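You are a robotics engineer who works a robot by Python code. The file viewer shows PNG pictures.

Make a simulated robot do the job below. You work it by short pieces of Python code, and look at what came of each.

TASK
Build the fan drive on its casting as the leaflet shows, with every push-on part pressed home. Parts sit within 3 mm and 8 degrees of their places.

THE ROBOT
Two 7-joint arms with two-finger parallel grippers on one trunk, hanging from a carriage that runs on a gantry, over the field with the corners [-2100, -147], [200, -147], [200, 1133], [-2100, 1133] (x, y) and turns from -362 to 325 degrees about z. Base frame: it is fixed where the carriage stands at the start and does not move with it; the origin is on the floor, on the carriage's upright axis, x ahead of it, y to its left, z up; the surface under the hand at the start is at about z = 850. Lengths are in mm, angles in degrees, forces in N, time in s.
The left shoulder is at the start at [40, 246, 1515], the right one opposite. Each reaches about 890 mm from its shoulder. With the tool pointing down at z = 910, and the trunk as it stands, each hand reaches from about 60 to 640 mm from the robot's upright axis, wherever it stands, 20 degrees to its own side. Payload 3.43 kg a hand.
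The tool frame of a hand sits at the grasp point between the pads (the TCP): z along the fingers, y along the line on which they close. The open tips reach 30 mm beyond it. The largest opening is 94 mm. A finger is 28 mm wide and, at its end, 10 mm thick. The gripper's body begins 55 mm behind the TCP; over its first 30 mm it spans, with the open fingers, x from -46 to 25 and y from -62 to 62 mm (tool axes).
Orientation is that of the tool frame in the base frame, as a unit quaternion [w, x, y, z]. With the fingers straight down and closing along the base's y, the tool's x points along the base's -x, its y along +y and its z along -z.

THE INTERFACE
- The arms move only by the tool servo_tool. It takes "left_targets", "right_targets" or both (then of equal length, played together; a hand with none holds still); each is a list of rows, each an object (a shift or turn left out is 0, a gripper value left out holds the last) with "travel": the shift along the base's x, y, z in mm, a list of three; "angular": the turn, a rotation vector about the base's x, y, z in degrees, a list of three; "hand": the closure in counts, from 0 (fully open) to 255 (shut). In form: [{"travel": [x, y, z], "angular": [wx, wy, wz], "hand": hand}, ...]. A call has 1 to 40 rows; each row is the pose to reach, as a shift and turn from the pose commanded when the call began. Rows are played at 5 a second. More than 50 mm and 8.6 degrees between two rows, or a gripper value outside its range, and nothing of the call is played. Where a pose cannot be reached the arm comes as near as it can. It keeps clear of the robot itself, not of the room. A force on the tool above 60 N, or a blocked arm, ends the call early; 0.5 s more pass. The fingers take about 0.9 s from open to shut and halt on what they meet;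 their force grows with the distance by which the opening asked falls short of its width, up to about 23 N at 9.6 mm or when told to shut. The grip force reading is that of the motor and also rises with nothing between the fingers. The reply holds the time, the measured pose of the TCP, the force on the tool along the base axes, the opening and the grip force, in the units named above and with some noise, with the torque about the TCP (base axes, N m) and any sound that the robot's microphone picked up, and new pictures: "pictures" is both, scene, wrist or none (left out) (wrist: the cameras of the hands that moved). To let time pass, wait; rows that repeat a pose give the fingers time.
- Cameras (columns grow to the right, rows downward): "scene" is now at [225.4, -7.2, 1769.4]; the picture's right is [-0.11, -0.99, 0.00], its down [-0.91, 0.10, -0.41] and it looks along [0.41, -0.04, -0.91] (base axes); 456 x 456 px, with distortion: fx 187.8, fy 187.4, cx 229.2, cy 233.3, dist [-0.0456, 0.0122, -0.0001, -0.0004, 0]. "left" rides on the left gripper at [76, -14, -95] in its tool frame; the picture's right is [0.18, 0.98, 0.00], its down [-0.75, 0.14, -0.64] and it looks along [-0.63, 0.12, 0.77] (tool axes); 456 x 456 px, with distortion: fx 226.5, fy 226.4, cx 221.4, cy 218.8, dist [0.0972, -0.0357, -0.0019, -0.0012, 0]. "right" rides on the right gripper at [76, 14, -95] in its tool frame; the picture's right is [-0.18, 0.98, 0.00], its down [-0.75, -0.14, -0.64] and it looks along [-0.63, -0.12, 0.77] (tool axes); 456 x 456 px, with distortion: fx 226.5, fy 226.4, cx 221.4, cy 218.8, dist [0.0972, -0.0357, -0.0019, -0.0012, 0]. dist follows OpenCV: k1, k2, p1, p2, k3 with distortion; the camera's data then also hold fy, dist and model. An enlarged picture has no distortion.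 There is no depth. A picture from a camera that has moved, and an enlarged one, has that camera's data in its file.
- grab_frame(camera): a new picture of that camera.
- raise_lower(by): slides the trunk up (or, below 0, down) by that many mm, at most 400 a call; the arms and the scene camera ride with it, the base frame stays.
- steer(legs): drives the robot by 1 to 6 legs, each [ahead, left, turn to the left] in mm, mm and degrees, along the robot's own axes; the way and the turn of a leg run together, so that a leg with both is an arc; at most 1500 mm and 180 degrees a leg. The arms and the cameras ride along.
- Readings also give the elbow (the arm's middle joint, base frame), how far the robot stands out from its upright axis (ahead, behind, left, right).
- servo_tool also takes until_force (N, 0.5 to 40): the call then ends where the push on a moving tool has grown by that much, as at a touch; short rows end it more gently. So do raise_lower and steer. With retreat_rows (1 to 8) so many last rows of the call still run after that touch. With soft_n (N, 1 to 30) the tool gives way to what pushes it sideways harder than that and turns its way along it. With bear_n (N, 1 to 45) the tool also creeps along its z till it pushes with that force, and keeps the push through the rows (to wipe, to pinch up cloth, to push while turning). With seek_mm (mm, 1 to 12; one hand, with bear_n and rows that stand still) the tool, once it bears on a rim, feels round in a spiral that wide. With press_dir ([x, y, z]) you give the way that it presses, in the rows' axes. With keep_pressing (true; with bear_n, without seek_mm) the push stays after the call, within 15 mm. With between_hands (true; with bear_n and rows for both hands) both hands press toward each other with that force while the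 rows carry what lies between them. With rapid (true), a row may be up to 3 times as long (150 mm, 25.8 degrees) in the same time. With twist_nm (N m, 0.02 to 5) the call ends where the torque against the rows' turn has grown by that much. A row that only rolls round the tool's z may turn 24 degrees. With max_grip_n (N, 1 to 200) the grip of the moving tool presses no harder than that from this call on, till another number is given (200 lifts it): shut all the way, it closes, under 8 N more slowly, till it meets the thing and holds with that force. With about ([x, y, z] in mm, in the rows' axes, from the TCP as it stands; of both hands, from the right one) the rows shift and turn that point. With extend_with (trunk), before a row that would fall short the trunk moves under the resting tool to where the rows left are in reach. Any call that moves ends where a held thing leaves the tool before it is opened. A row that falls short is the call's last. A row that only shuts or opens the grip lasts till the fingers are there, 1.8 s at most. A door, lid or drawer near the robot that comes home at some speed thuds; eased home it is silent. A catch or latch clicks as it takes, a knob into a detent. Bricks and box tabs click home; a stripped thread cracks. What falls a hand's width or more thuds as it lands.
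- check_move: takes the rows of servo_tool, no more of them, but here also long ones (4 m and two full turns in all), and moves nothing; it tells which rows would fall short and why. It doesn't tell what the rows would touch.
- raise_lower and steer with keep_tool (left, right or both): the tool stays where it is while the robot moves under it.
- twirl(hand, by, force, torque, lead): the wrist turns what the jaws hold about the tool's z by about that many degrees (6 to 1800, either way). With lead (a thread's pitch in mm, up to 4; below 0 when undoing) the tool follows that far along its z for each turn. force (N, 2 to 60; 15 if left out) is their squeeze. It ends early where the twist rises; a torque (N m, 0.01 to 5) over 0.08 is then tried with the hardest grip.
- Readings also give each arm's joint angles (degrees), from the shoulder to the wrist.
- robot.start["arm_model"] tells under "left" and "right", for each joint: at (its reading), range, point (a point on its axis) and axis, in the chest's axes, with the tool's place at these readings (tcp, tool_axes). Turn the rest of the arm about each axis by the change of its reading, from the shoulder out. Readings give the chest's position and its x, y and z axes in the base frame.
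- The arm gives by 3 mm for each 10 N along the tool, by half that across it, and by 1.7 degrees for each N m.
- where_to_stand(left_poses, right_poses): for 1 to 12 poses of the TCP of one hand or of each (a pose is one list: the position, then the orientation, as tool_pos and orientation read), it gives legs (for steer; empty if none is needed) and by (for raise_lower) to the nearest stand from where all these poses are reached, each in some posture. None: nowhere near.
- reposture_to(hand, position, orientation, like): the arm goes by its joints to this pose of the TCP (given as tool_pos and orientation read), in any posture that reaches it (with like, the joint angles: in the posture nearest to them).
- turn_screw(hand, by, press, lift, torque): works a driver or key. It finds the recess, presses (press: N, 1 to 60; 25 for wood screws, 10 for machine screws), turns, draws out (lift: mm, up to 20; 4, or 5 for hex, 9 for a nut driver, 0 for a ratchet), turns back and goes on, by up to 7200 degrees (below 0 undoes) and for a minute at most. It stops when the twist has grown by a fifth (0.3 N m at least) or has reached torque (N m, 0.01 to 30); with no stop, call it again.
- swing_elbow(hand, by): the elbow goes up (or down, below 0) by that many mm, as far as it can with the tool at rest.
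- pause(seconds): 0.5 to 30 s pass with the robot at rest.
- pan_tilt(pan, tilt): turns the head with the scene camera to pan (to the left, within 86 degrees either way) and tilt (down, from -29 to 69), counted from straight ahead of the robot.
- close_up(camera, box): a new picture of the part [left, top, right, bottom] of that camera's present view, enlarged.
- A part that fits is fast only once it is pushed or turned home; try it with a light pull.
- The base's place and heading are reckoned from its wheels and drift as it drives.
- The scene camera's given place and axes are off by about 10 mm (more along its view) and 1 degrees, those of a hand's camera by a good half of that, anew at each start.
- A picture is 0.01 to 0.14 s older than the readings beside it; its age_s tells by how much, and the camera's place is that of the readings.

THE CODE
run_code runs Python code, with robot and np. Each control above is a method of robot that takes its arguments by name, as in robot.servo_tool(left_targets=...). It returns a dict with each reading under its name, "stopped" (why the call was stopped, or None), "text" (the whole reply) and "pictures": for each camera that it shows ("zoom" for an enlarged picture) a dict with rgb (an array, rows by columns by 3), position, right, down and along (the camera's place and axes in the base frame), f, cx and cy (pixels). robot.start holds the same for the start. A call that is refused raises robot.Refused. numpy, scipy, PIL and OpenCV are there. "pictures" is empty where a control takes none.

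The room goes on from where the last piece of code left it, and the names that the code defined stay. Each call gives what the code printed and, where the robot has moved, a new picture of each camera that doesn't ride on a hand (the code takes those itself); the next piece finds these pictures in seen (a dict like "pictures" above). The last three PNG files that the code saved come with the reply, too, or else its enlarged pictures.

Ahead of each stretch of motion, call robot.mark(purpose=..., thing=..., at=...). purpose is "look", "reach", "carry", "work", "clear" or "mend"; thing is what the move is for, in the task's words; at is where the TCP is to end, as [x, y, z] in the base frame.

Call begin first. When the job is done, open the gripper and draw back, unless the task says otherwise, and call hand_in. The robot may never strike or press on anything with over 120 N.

Request:
begin()

```text
The code runs in /workdir/runs/start0.
time_s: 0.0
left_tool_pos: [607.3, 207.3, 1124.3]
left_orientation: [0.0, 0.0, 1.0, 0.0]
left_ft_force: [-0.3, 0.1, -0.5]
left_torque: [0.02, -0.06, -0.03]
left_width: 94.0
left_grip_force: 0.0
left_joint angles: [33.7, -3.8, 2.4, 71.3, -17.0, -105.6, 16.5]
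left_elbow: [254.2, 224.1, 1251.4]
right_tool_pos: [541.3, -343.4, 1190.5]
right_orientation: [0.001, 0.001, 1.0, 0.0]
right_ft_force: [-0.5, 0.0, 0.7]
right_torque: [-0.02, -0.01, -0.04]
right_width: 94.2
right_grip_force: 0.1
right_joint angles: [84.9, 47.2, -92.1, 80.2, -83.6, -2.4, 123.0]
right_elbow: [294.2, -473.5, 1491.7]
trunk travel left (down, up): [-668.0, 113.0]
robot x, y, heading: [0.4, 0.7, -0.1]
stands out: [655.0, 94.0, 307.0, 544.0]
chest position: [-0.6, -0.1, 1514.2]
chest axes: [[1.0, 0.0, 0.0], [0.0, 1.0, 0.0], [0.0, 0.0, 1.0]]
head pan, tilt: [-6.3, 65.8]
at 0 s; pictures: scene
```

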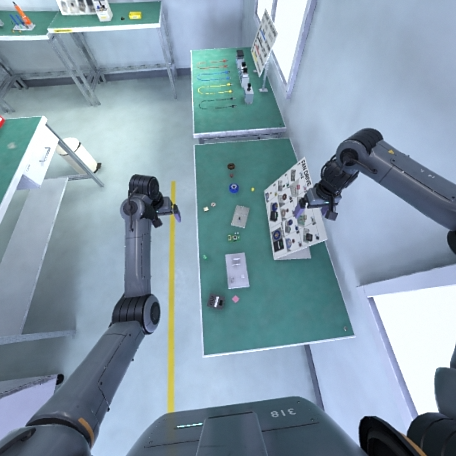

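```python
from PIL import Image
import cv2
print(robot.start.keys())
def save(p,name,scale=2):
    im=Image.fromarray(p['rgb']); 
    if scale!=1: im=im.resize((im.width*scale,im.height*scale),Image.LANCZOS)
    im.save(name)
r=robot.close_up(camera='scene',box=[240,150,350,260]); print(r['text']); save(r['pictures']['zoom'],'a.png')
print({k:v for k,v in r['pictures']['zoom'].items() if k!='rgb'}, r['pictures']['zoom']['rgb'].shape)
r=robot.close_up(camera='scene',box=[190,155,270,235]); save(r['pictures']['zoom'],'b.png')
r=robot.close_up(camera='scene',box=[190,230,270,310]); save(r['pictures']['zoom'],'c.png')
print(robot.start['arm_model'])
```

```text
dict_keys(['stopped', 'text', 'time_s', 'left_tool_pos', 'left_orientation', 'left_ft_force', 'left_torque', 'left_width', 'left_grip_force', 'left_joint angles', 'left_elbow', 'right_tool_pos', 'right_orientation', 'right_ft_force', 'right_torque', 'right_width', 'right_grip_force', 'right_joint angles', 'right_elbow', 'trunk travel left (down, up)', 'robot x, y, heading', 'stands out', 'chest position', 'chest axes', 'head pan, tilt', 'pictures', 'arm_model'])
4.03 times; it has an f, cx and cy of its own
{'position': array([ 225.4,   -7.2, 1769.4]), 'right': array([-0.1096, -0.994 ,  0.    ]), 'down': array([-0.9066,  0.0999, -0.4099]), 'along': array([ 0.4075, -0.0449, -0.9121]), 'f': 756.8, 'cx': -43.5, 'cy': 345.4, 'age_s': 0.046} (456, 456, 3)
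{'left': {'at': [33.67, -3.78, 2.44, 71.34, -16.99, -105.58, 16.46], 'range': [[-66.0, 170.0], [-23.0, 147.0], [-147.0, 147.0], [2.0, 144.0], [-84.0, 84.0], [-115.0, 115.0], [-172.0, 172.0]], 'point': [[40.0, 173.2, 0.0], [40.0, 246.2, 0.0], [96.2, 239.5, -84.4], [253.5, 225.2, -264.1], [535.0, 228.2, -221.5], [607.2, 206.9, -200.5], [607.2, 206.9, -255.5]], 'axis': [[0.0, -1.0, 0.0], [0.8322, 0.0, 0.5544], [-0.5532, 0.066, 0.8304], [-0.0011, -0.9969, 0.0785], [-0.2577, 0.0761, 0.9632], [-0.2833, -0.959, 0.0], [-0.0002, 0.0, 1.0]], 'slides': [False, False, False, False, False, False, False], 'tcp': [607.3, 206.9, -390.5], 'tool_axes': [[-1.0, -0.0001, -0.0002], [-0.0001, 1.0, 0.0], [0.0002, 0.0, -1.0]]}, 'right': {'at': [84.91, 47.22, -92.14, 80.24, -83.65, -2.41, 122.99], 'range': [[-66.0, 170.0], [-23.0, 147.0], [-147.0, 147.0], [2.0, 144.0], [-84.0, 84.0], [-115.0, 115.0], [-172.0, 172.0]], 'point': [[40.0, -173.2, 0.0], [40.0, -246.2, 0.0], [108.8, -320.8, -6.1], [292.0, -473.6, -23.6], [544.3, -345.7, -56.3], [542.5, -343.0, -134.4], [542.4, -343.0, -189.4]], 'axis': [[0.0, -1.0, 0.0], [-0.0887, 0.0, -0.9961], [0.6765, -0.7339, -0.0602], [0.1159, 0.0253, 0.9929], [0.5434, -0.8384, -0.042], [0.8391, 0.5439, -0.0004], [-0.0004, -0.0002, -1.0]], 'slides': [False, False, False, False, False, False, False], 'tcp': [542.4, -343.0, -324.4], 'tool_axes': [[-1.0, 0.0008, 0.0004], [0.0008, 1.0, -0.0002], [-0.0004, -0.0002, -1.0]]}}
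at 0 s; pictures: a.png, b.png, c.png
```

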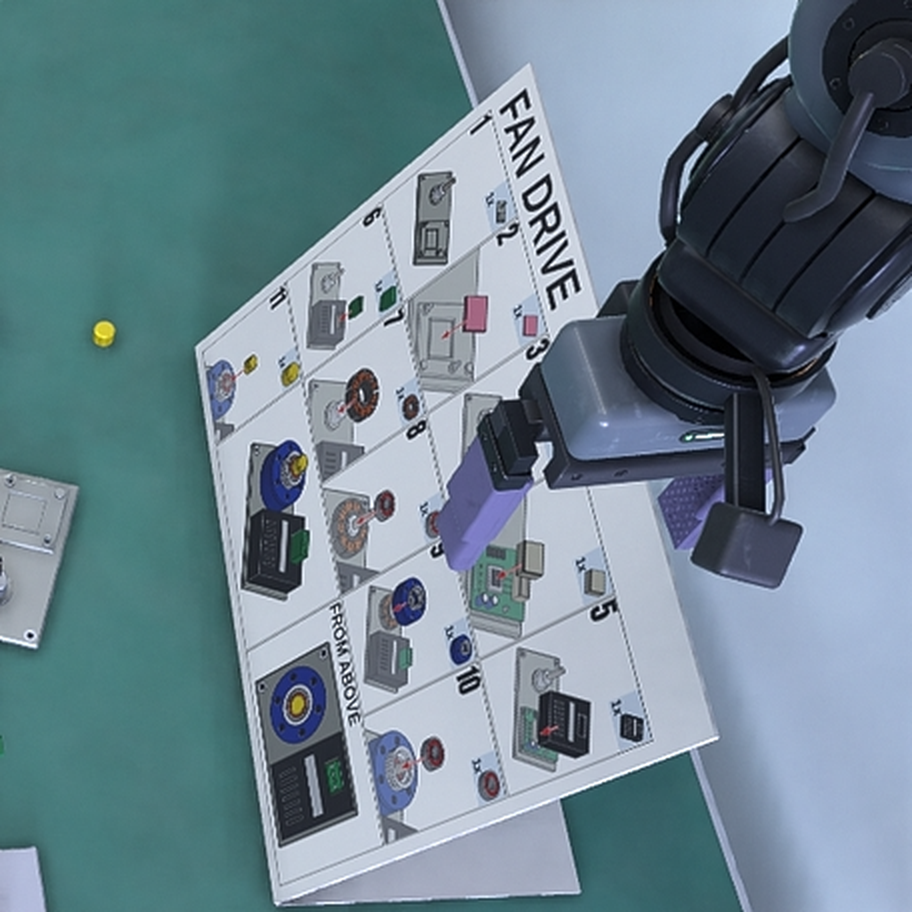

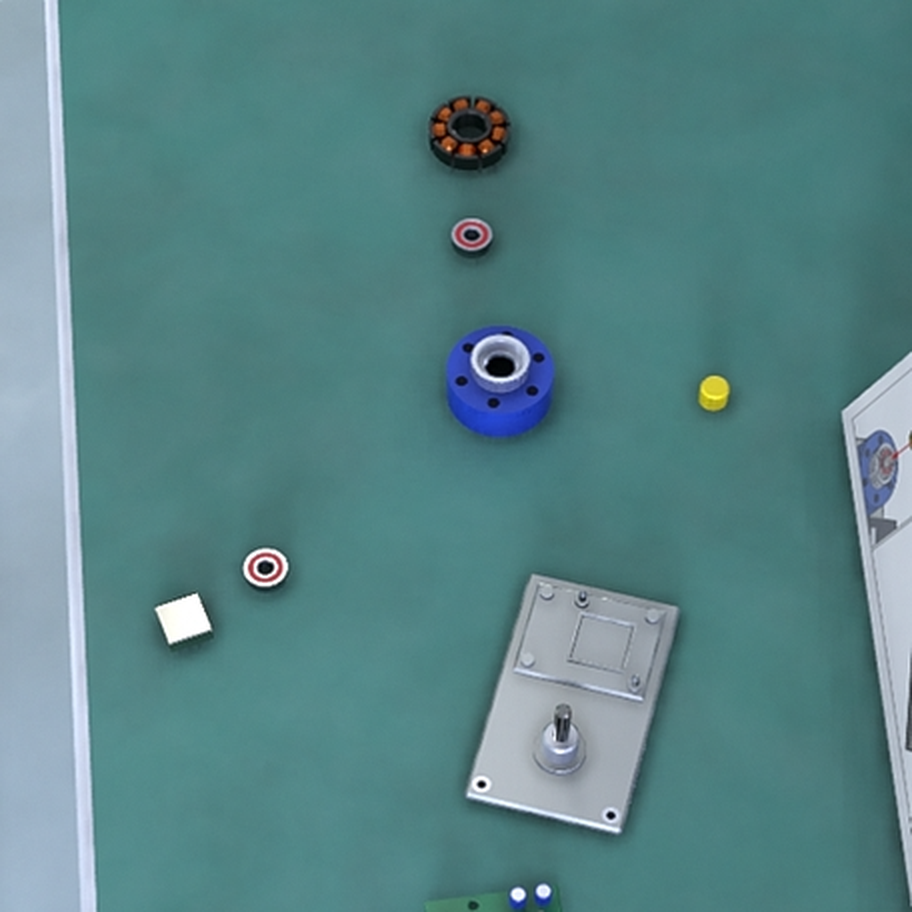

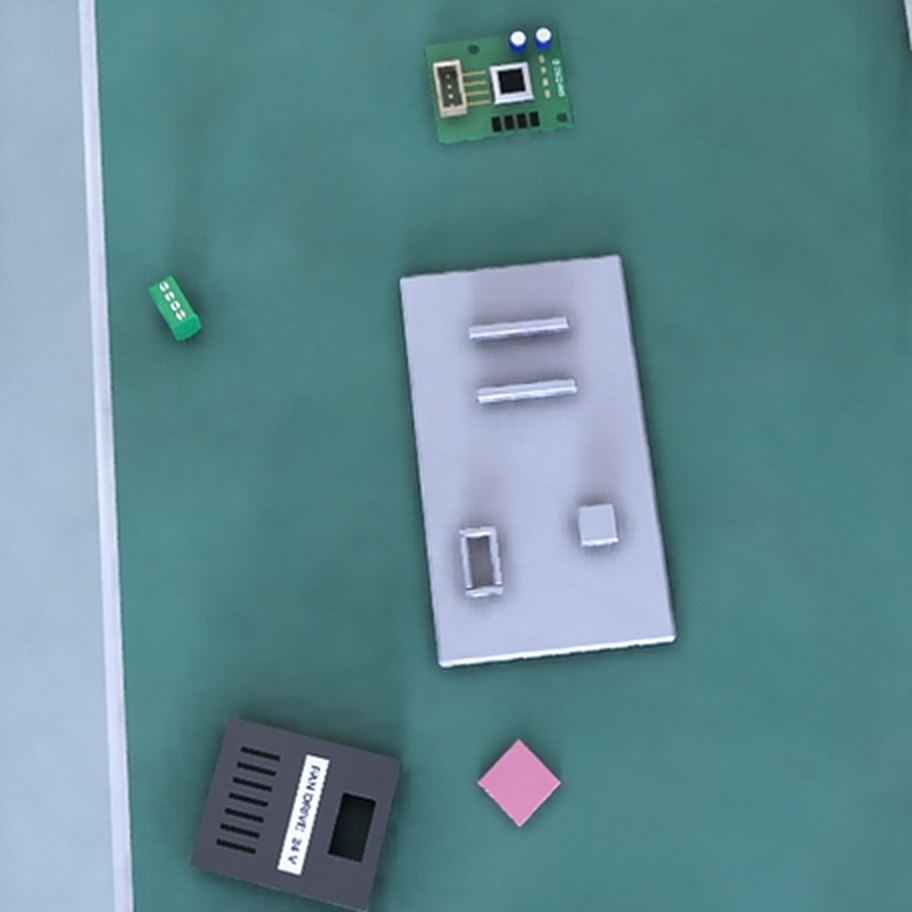

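```python
r=robot.grab_frame(camera='right'); print(r['text']); save(r['pictures']['right'],'a.png')
print({k:v for k,v in r['pictures']['right'].items() if k!='rgb'})
r=robot.grab_frame(camera='left'); save(r['pictures']['left'],'b.png')
r=robot.grab_frame(camera='scene'); save(r['pictures']['scene'],'c.png')
print({k:v for k,v in r['pictures']['scene'].items() if k!='rgb'})
```

```text
taken
{'position': array([ 466.7, -327.1, 1285.6]), 'right': array([1.844e-01, 9.829e-01, 1.000e-04]), 'down': array([ 0.753 , -0.1413,  0.6426]), 'along': array([ 0.6316, -0.1185, -0.7661]), 'f': 226.5, 'cx': 221.4, 'cy': 218.8, 'fy': 226.4, 'dist': array([ 0.0972, -0.0357, -0.0019, -0.0012,  0.    ]), 'model': 'radial', 'age_s': 0.051}
{'position': array([ 225.4,   -7.2, 1769.4]), 'right': array([-0.1096, -0.994 ,  0.    ]), 'down': array([-0.9066,  0.0999, -0.4099]), 'along': array([ 0.4075, -0.0449, -0.9121]), 'f': 187.8, 'cx': 229.2, 'cy': 233.3, 'fy': 187.4, 'dist': array([-0.0456,  0.0122, -0.0001, -0.0004,  0.    ]), 'model': 'radial', 'age_s': 0.046}
at 0 s; pictures: a.png, b.png, c.png
```

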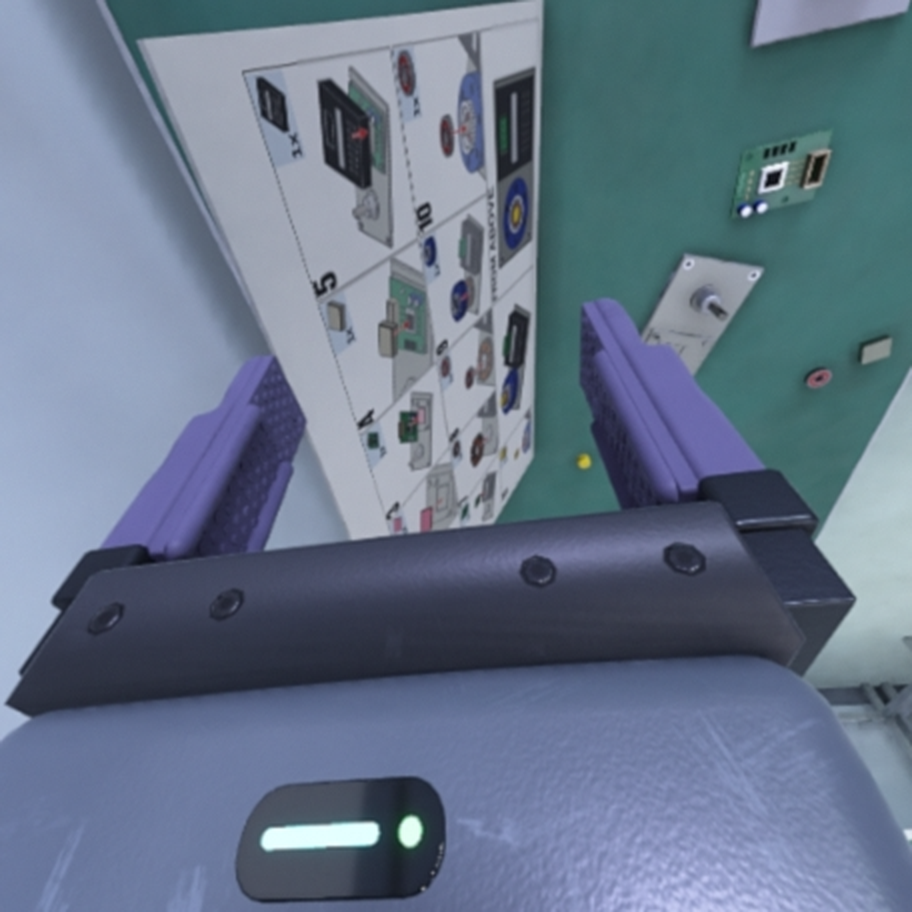

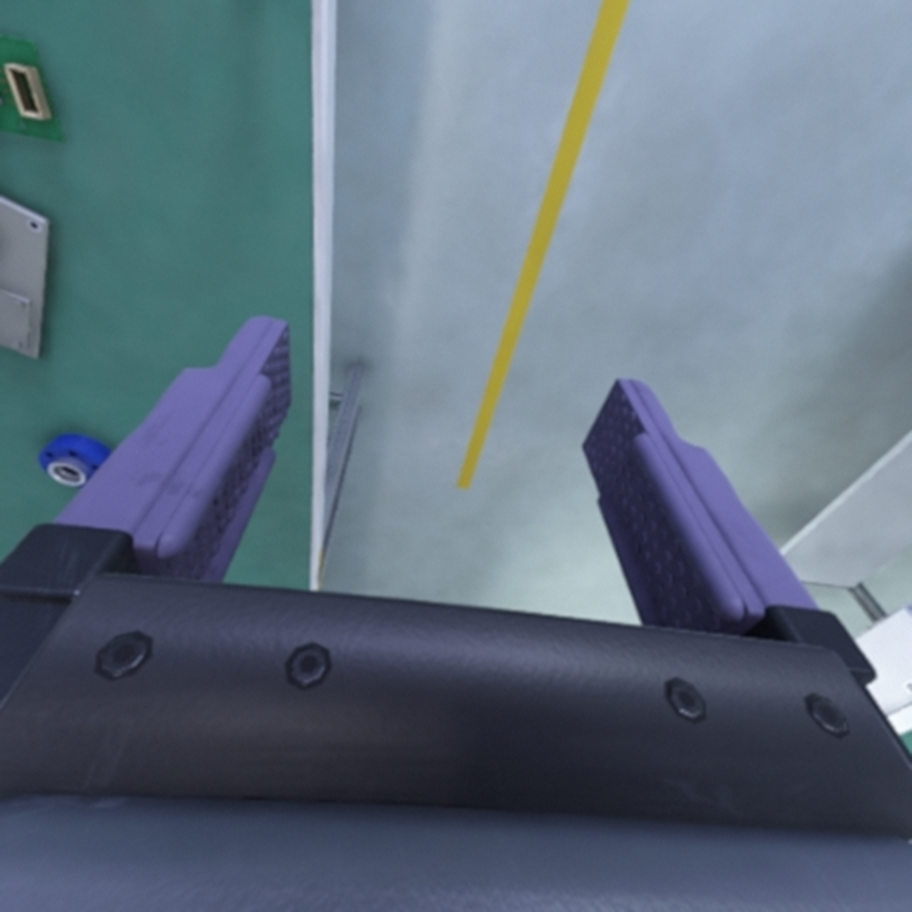

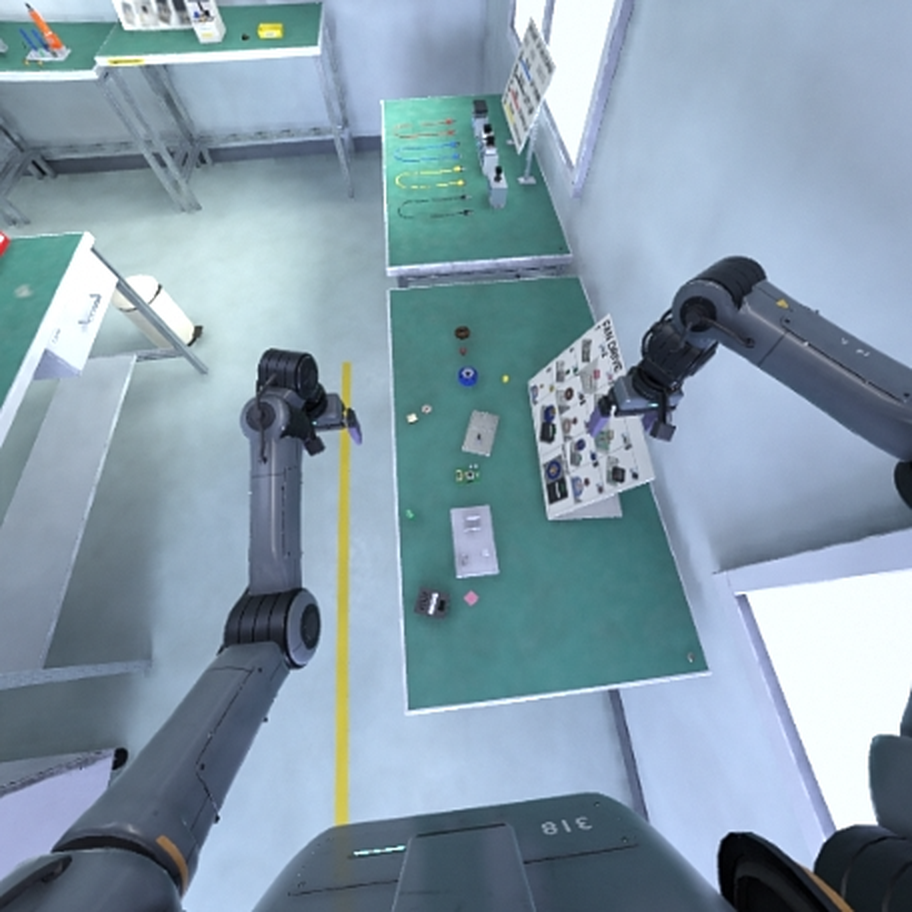

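```python
from scipy.spatial.transform import Rotation as Rot
def ray(p,u,v):
    if 'dist' in p and p.get('dist') is not None:
        K=np.array([[p['f'],0,p['cx']],[0,p.get('fy',p['f']),p['cy']],[0,0,1.]])
        x,y=cv2.undistortPoints(np.array([[[u,v]]],float),K,np.array(p['dist'],float))[0,0]
    else:
        x=(u-p['cx'])/p['f']; y=(v-p['cy'])/p.get('fy',p['f'])
    d=x*np.array(p['right'])+y*np.array(p['down'])+np.array(p['along'])
    return np.array(p['position'],float),d/np.linalg.norm(d)
def hit(p,u,v,z):
    o,d=ray(p,u,v); return o+d*(z-o[2])/d[2]
def proj(p,P):
    P=np.asarray(P,float); D=P-np.array(p['position'])
    x=D@np.array(p['right']); y=D@np.array(p['down']); z=D@np.array(p['along'])
    x=x/z;y=y/z
    if 'dist' in p and p.get('dist') is not None:
        k1,k2,p1,p2,k3=p['dist']; r2=x*x+y*y; s=1+k1*r2+k2*r2*r2+k3*r2**3
        x,y=x*s+2*p1*x*y+p2*(r2+2*x*x), y*s+p1*(r2+2*y*y)+2*p2*x*y
    return np.stack([p['f']*x+p['cx'],p.get('fy',p['f'])*y+p['cy']],-1)
def tri(obs):
    A=np.zeros((3,3));b=np.zeros(3)
    for p,u,v in obs:
        o,d=ray(p,u,v); M=np.eye(3)-np.outer(d,d); A+=M;b+=M@o
    X=np.linalg.solve(A,b)
    return X,[round(float(np.linalg.norm(np.cross(X-ray(p,u,v)[0],ray(p,u,v)[1]))),2) for p,u,v in obs]
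def zoom(cam,u,v,s=76):
    u=min(max(u,s/2),456-s/2); v=min(max(v,s/2),456-s/2)
    return robot.close_up(camera=cam,box=[int(round(u-s/2)),int(round(v-s/2)),int(round(u-s/2))+s,int(round(v-s/2))+s])['pictures']['zoom']
def frame(cam): return robot.grab_frame(camera=cam)['pictures'][cam]
def zoomat(cam,P,s=76):
    f=frame(cam); u,v=proj(f,P); return zoom(cam,u,v,s)
S0=frame('scene'); R0=frame('right'); L0=frame('left')
zl=robot.close_up(camera='scene',box=[240,150,350,260])['pictures']['zoom']
print('leaf top near',tri([(zl,717/2,738/2),(R0,139/2,40/2)]))
print('leaf bot near',tri([(zl,276/2,903/2),(R0,543/2,1/2)]))
print('leaf bot far',tri([(zl,196/2,348/2),(R0,533/2,458/2)]))
print('cap',tri([(zl,104/2,332/2),(R0,584/2,461/2)]))
for n,(u,v) in dict(stator=(462,332),b1=(462,352),rotor=(467,376),cap=(505,378),b2=(426,408),cube=(411,418),cast=(481,433),pcb=(467,474),plug=(410,513),fix=(473,541),cover=(432,602),pad=(471,598),t1=(407,711),t2=(708,672),t3=(388,291),t4=(580,278)).items():
    print(n,hit(S0,u/2,v/2,850).round())
```

```text
leaf top near (array([ 452.94339561, -409.99604856, 1114.10670566]), [0.8, 0.8])
leaf bot near (array([ 462.81773133, -259.26215443,  862.4370867 ]), [0.33, 0.33])
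leaf bot far (array([ 881.50538735, -287.46253715,  855.52735447]), [4.1, 4.1])
cap (array([ 904.14008325, -222.8417014 ,  851.9998069 ]), [5.48, 5.48])
stator [1108. -116.  850.]
b1 [1026. -107.  850.]
rotor [ 932. -111.  850.]
cap [ 912. -224.  850.]
b2 [831.  20. 850.]
cube [802.  65. 850.]
cast [ 732. -127.  850.]
pcb [612. -73. 850.]
plug [521.  84. 850.]
fix [432. -66. 850.]
cover [300.  46. 850.]
pad [299. -45. 850.]
t1 [ 86. 117. 850.]
t2 [  81. -545.  850.]
t3 [1324.  116.  850.]
t4 [1318. -561.  850.]
at 0 s; pictures: 011_zoom.png
```

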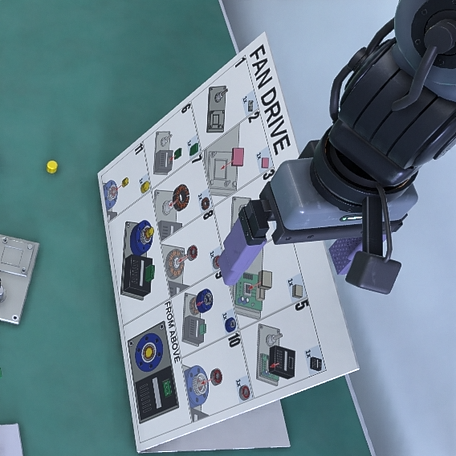

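```python
def ortho(ps,O,ex,ey,W,H,res):
    # O: top-left 3D; ex,ey unit; W,H mm; res px/mm
    xs=(np.arange(int(W*res))+.5)/res; ys=(np.arange(int(H*res))+.5)/res
    P=np.array(O,float)+xs[None,:,None]*np.array(ex,float)+ys[:,None,None]*np.array(ey,float)
    acc=np.zeros(P.shape);w=np.zeros(P.shape[:2])
    for p in ps:
        uv=proj(p,P).astype(np.float32)
        im=cv2.remap(p['rgb'],uv[...,0],uv[...,1],cv2.INTER_CUBIC)
        h,wd=p['rgb'].shape[:2]
        m=np.clip(np.minimum(np.minimum(uv[...,0],wd-1-uv[...,0]),np.minimum(uv[...,1],h-1-uv[...,1]))-2,0,20)
        acc+=im*m[...,None];w+=m
    return (acc/np.maximum(w,1e-6)[...,None]).clip(0,255).astype(np.uint8)
zs=[zoom('scene',u,v,60) for u in (280,310) for v in (175,205,235)]
A=hit(zl,276/2,903/2,860); B=hit(zl,196/2,348/2,860); C=hit(zl,717/2,738/2,1114); D=hit(zl,528/2,65/2,1114)
print(A,B,C,D)
ex=(C-D);W=np.linalg.norm(ex);ex/=W; ey=(A-C); ey-=ex*(ey@ex);H=np.linalg.norm(ey);ey/=H
im=ortho(zs,D,ex,ey,W,H,4.5); print(im.shape)
Image.fromarray(im[:,:1000]).save('a.png');Image.fromarray(im[:,900:]).save('b.png')
zr=[zoom('right',u,v,76) for u,v in [(205,215),(195,165),(215,250),(235,200)]]
im=ortho(zr,D,ex,ey,W,H,4.5)
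Image.fromarray(im[:800,400:1650]).save('c.png')
```

```text
[ 463.74485839 -259.77092772  860.        ] [ 882.90217887 -288.4508196   860.        ] [ 452.87817464 -410.96470921 1114.        ] [ 876.54304535 -439.7186528  1114.        ]
(1331, 1910, 3)
at 0 s; pictures: a.png, b.png, c.png
```

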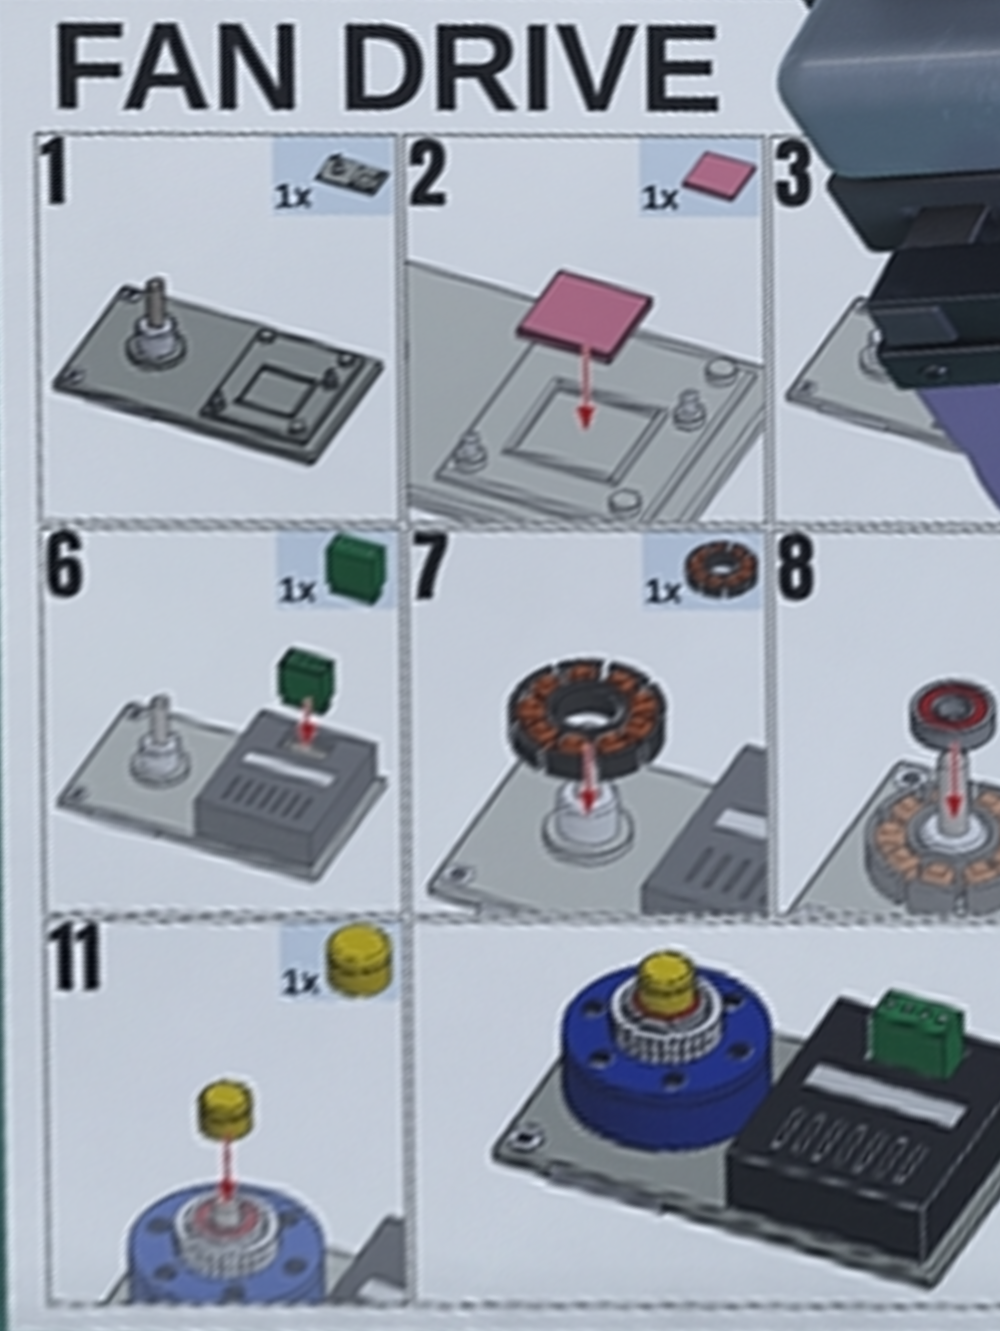

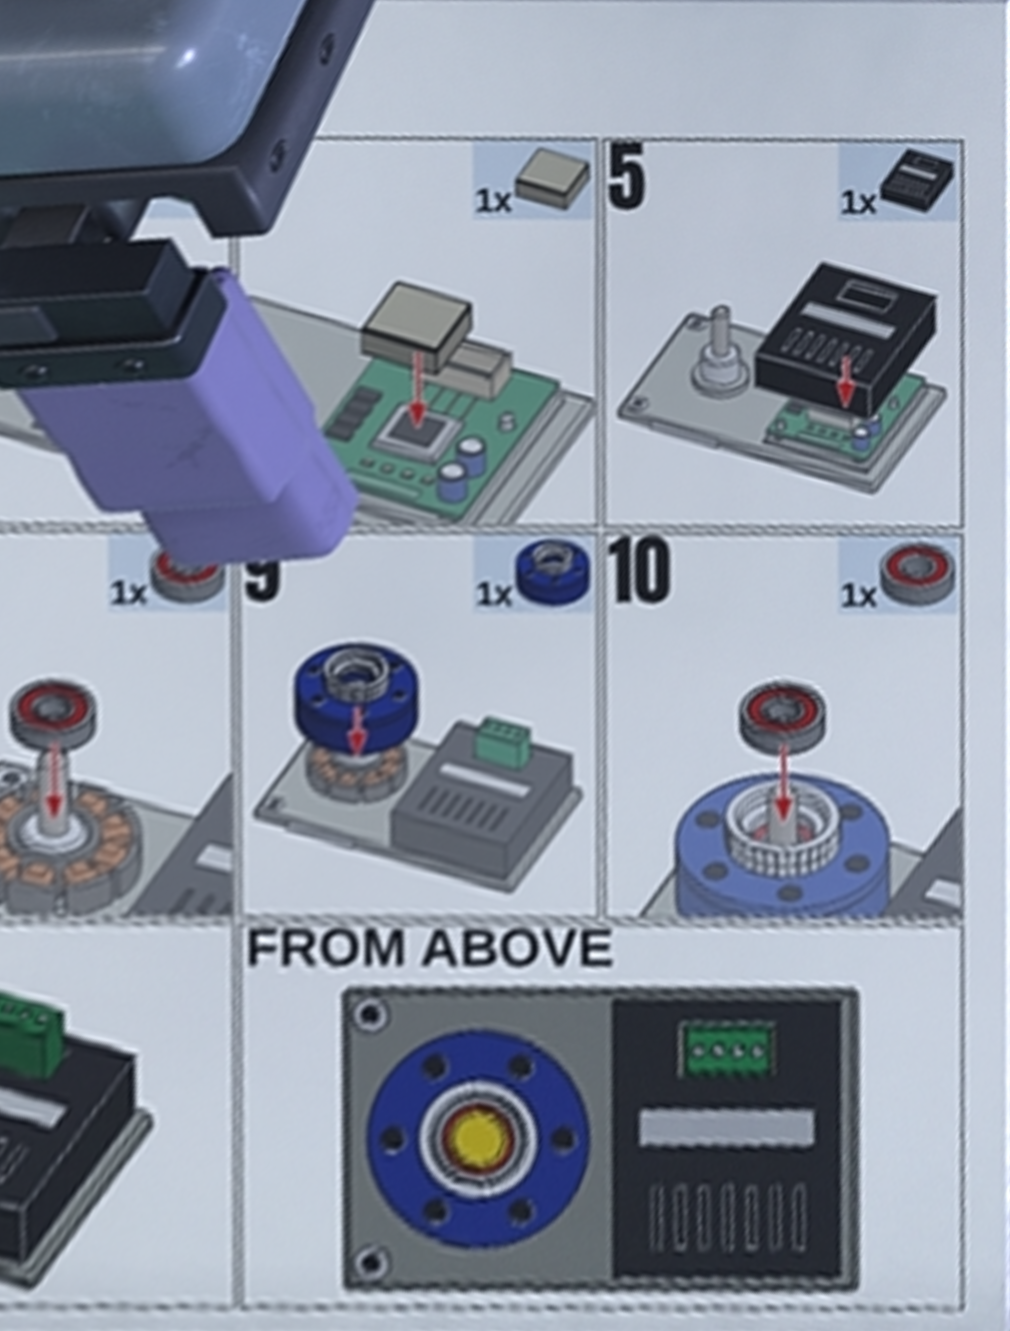

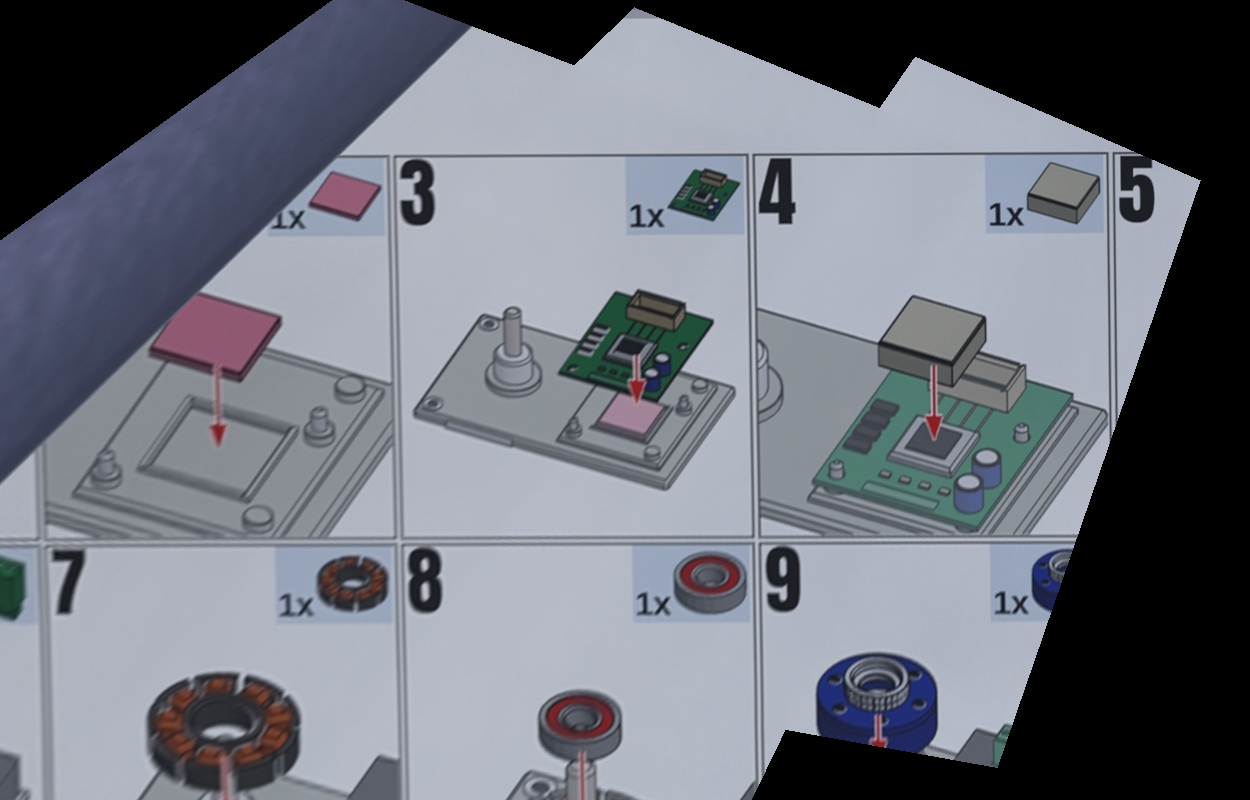

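```python
def mont(ims,name,cols=2,scale=1):
    ims=[i['rgb'] if isinstance(i,dict) else i for i in ims]
    while len(ims)%cols: ims.append(np.zeros_like(ims[0]))
    M=np.vstack([np.hstack(ims[i:i+cols]) for i in range(0,len(ims),cols)])
    im=Image.fromarray(M)
    if scale!=1: im=im.resize((int(im.width*scale),int(im.height*scale)),Image.LANCZOS)
    im.save(name)
px=dict(stator=(462,332),b1=(462,352),rotor=(467,376),cap=(505,378),b2=(426,408),cube=(411,418),cast=(481,433),pcb=(467,474),plug=(410,513),fix=(473,541),cover=(432,602),pad=(471,598))
Z0={n:zoom('scene',u/2,v/2,40 if n=='fix' else 30) for n,(u,v) in px.items()}
print(Z0['pad']['f'])
mont([Z0[n] for n in ['stator','rotor','cap','b2']],'a.png')
mont([Z0[n] for n in ['cast','pcb','plug','fix']],'b.png')
mont([Z0[n] for n in ['cover','pad']]+[zoom('scene',345,329,30), zoom('right',390,88,76)],'c.png')
```

```text
2799.1
at 0 s; pictures: a.png, b.png, c.png
```

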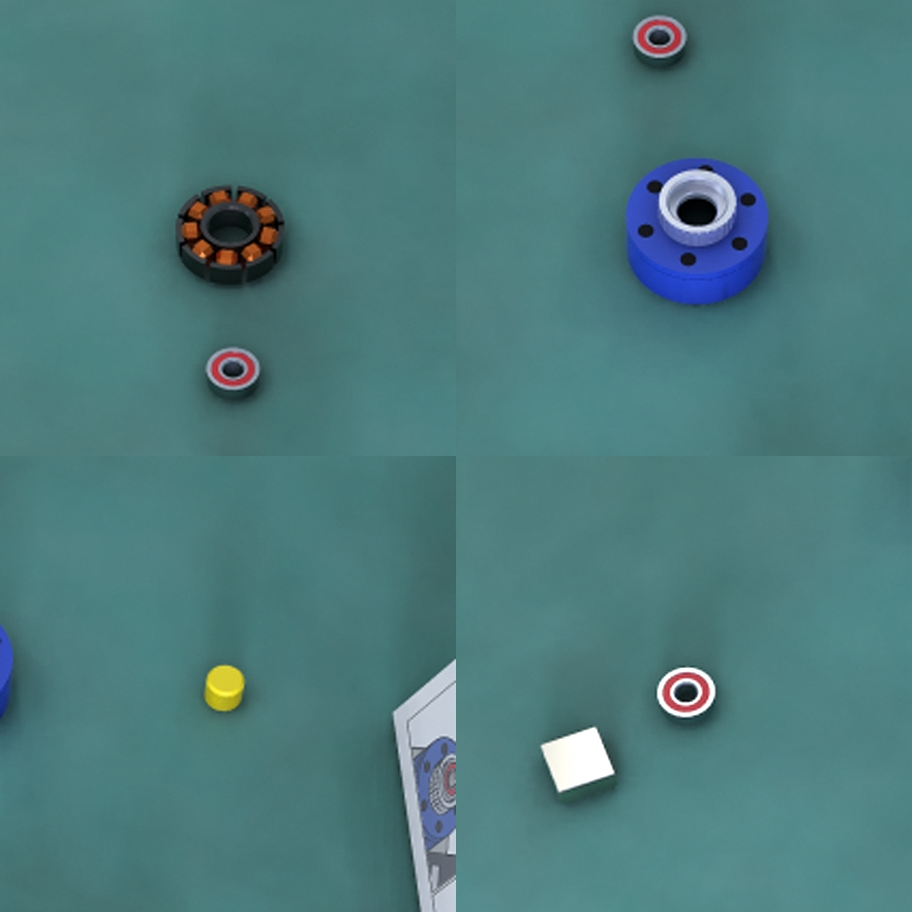

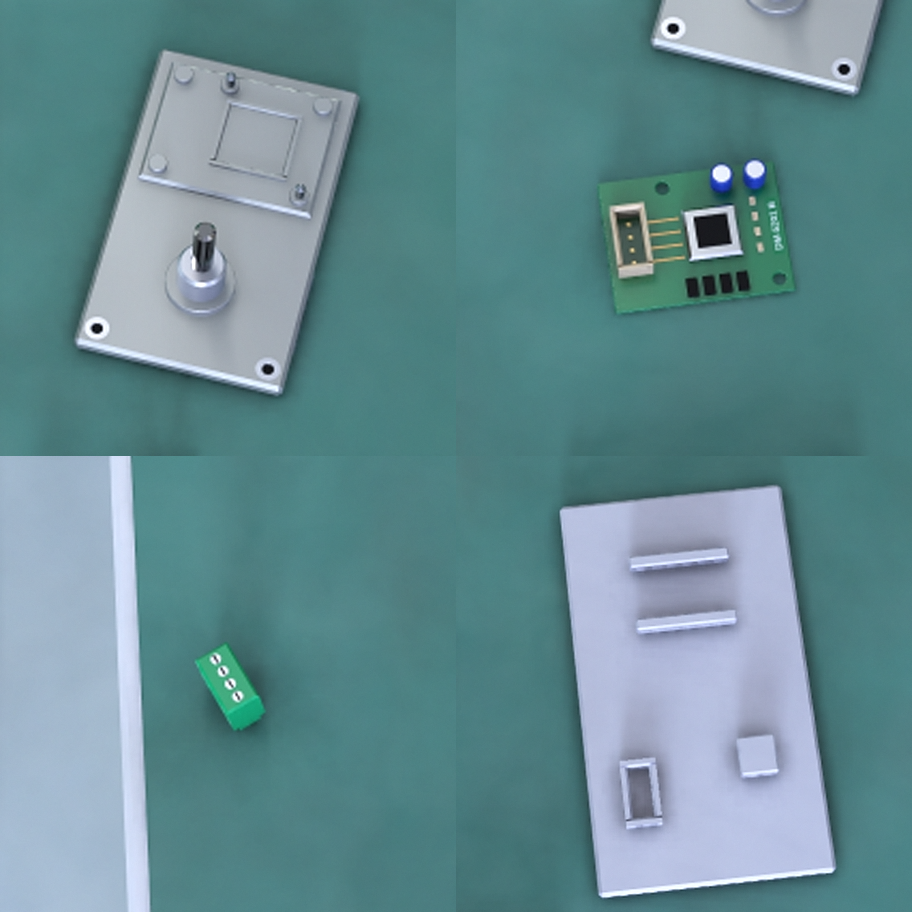

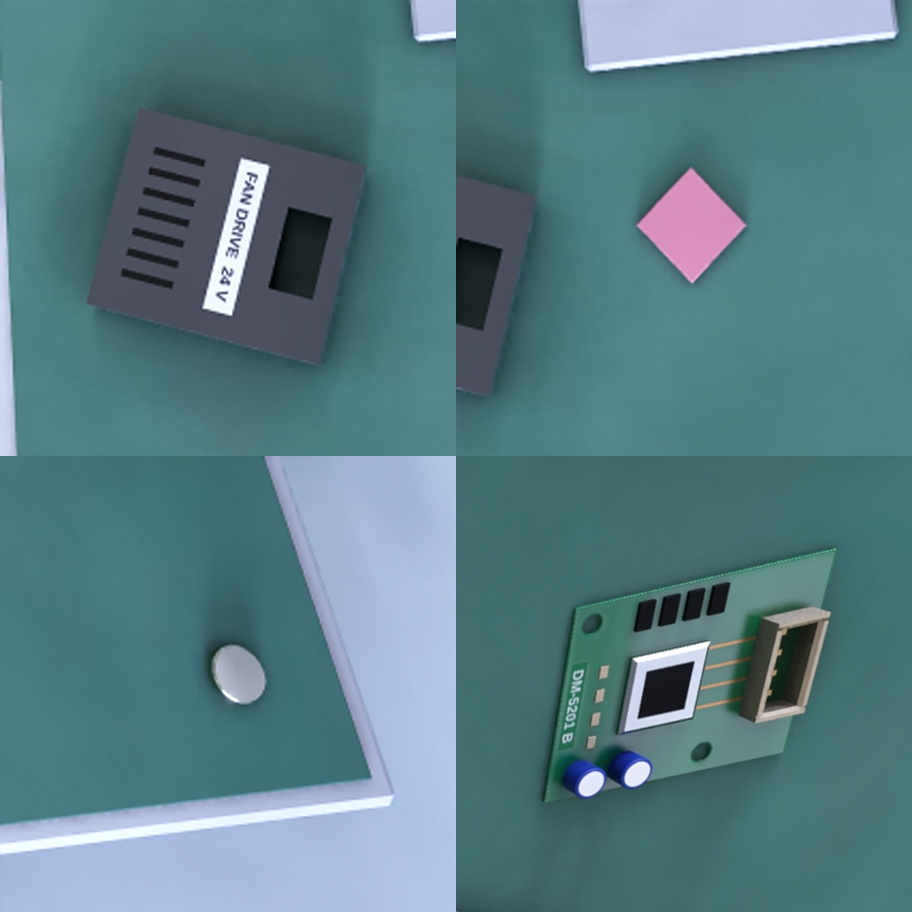

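```python
ZR0=dict(pcb=zoom('right',390,88,60),cast=zoom('right',352,157,70),b2=zoom('right',424,182,50),cap=zoom('right',292,230,30))
ZL0=dict(pcb=zoom('left',20,45,70),cast=zoom('left',20,138,90),rotor=zoom('left',35,230,50))
mont([ZR0['cast'],ZR0['b2'],ZR0['cap'],ZL0['pcb'],ZL0['cast'],ZL0['rotor']],'a.png',3)
def lp(x,y): return D+ex*x/4.5+ey*y/4.5
ims=[]
for (x,y) in [(310,640),(900,1040),(1620,1080),(220,370)]:
    z=zoomat('scene',lp(x,y),24)
    ims.append(ortho([z],lp(x-170,y-170),ex,ey,340/4.5,340/4.5,7))
mont(ims,'b.png')
ims=[]
for (x,y) in [(310,640),(900,1040),(1620,1080),(1680,370)]:
    z=zoomat('right',lp(x,y+20),100 if x>1000 else 40)
    ims.append(ortho([z],lp(x-170,y-150),ex,ey,340/4.5,340/4.5,7))
mont(ims,'c.png')
```

```text
at 0 s; pictures: a.png, b.png, c.png
```

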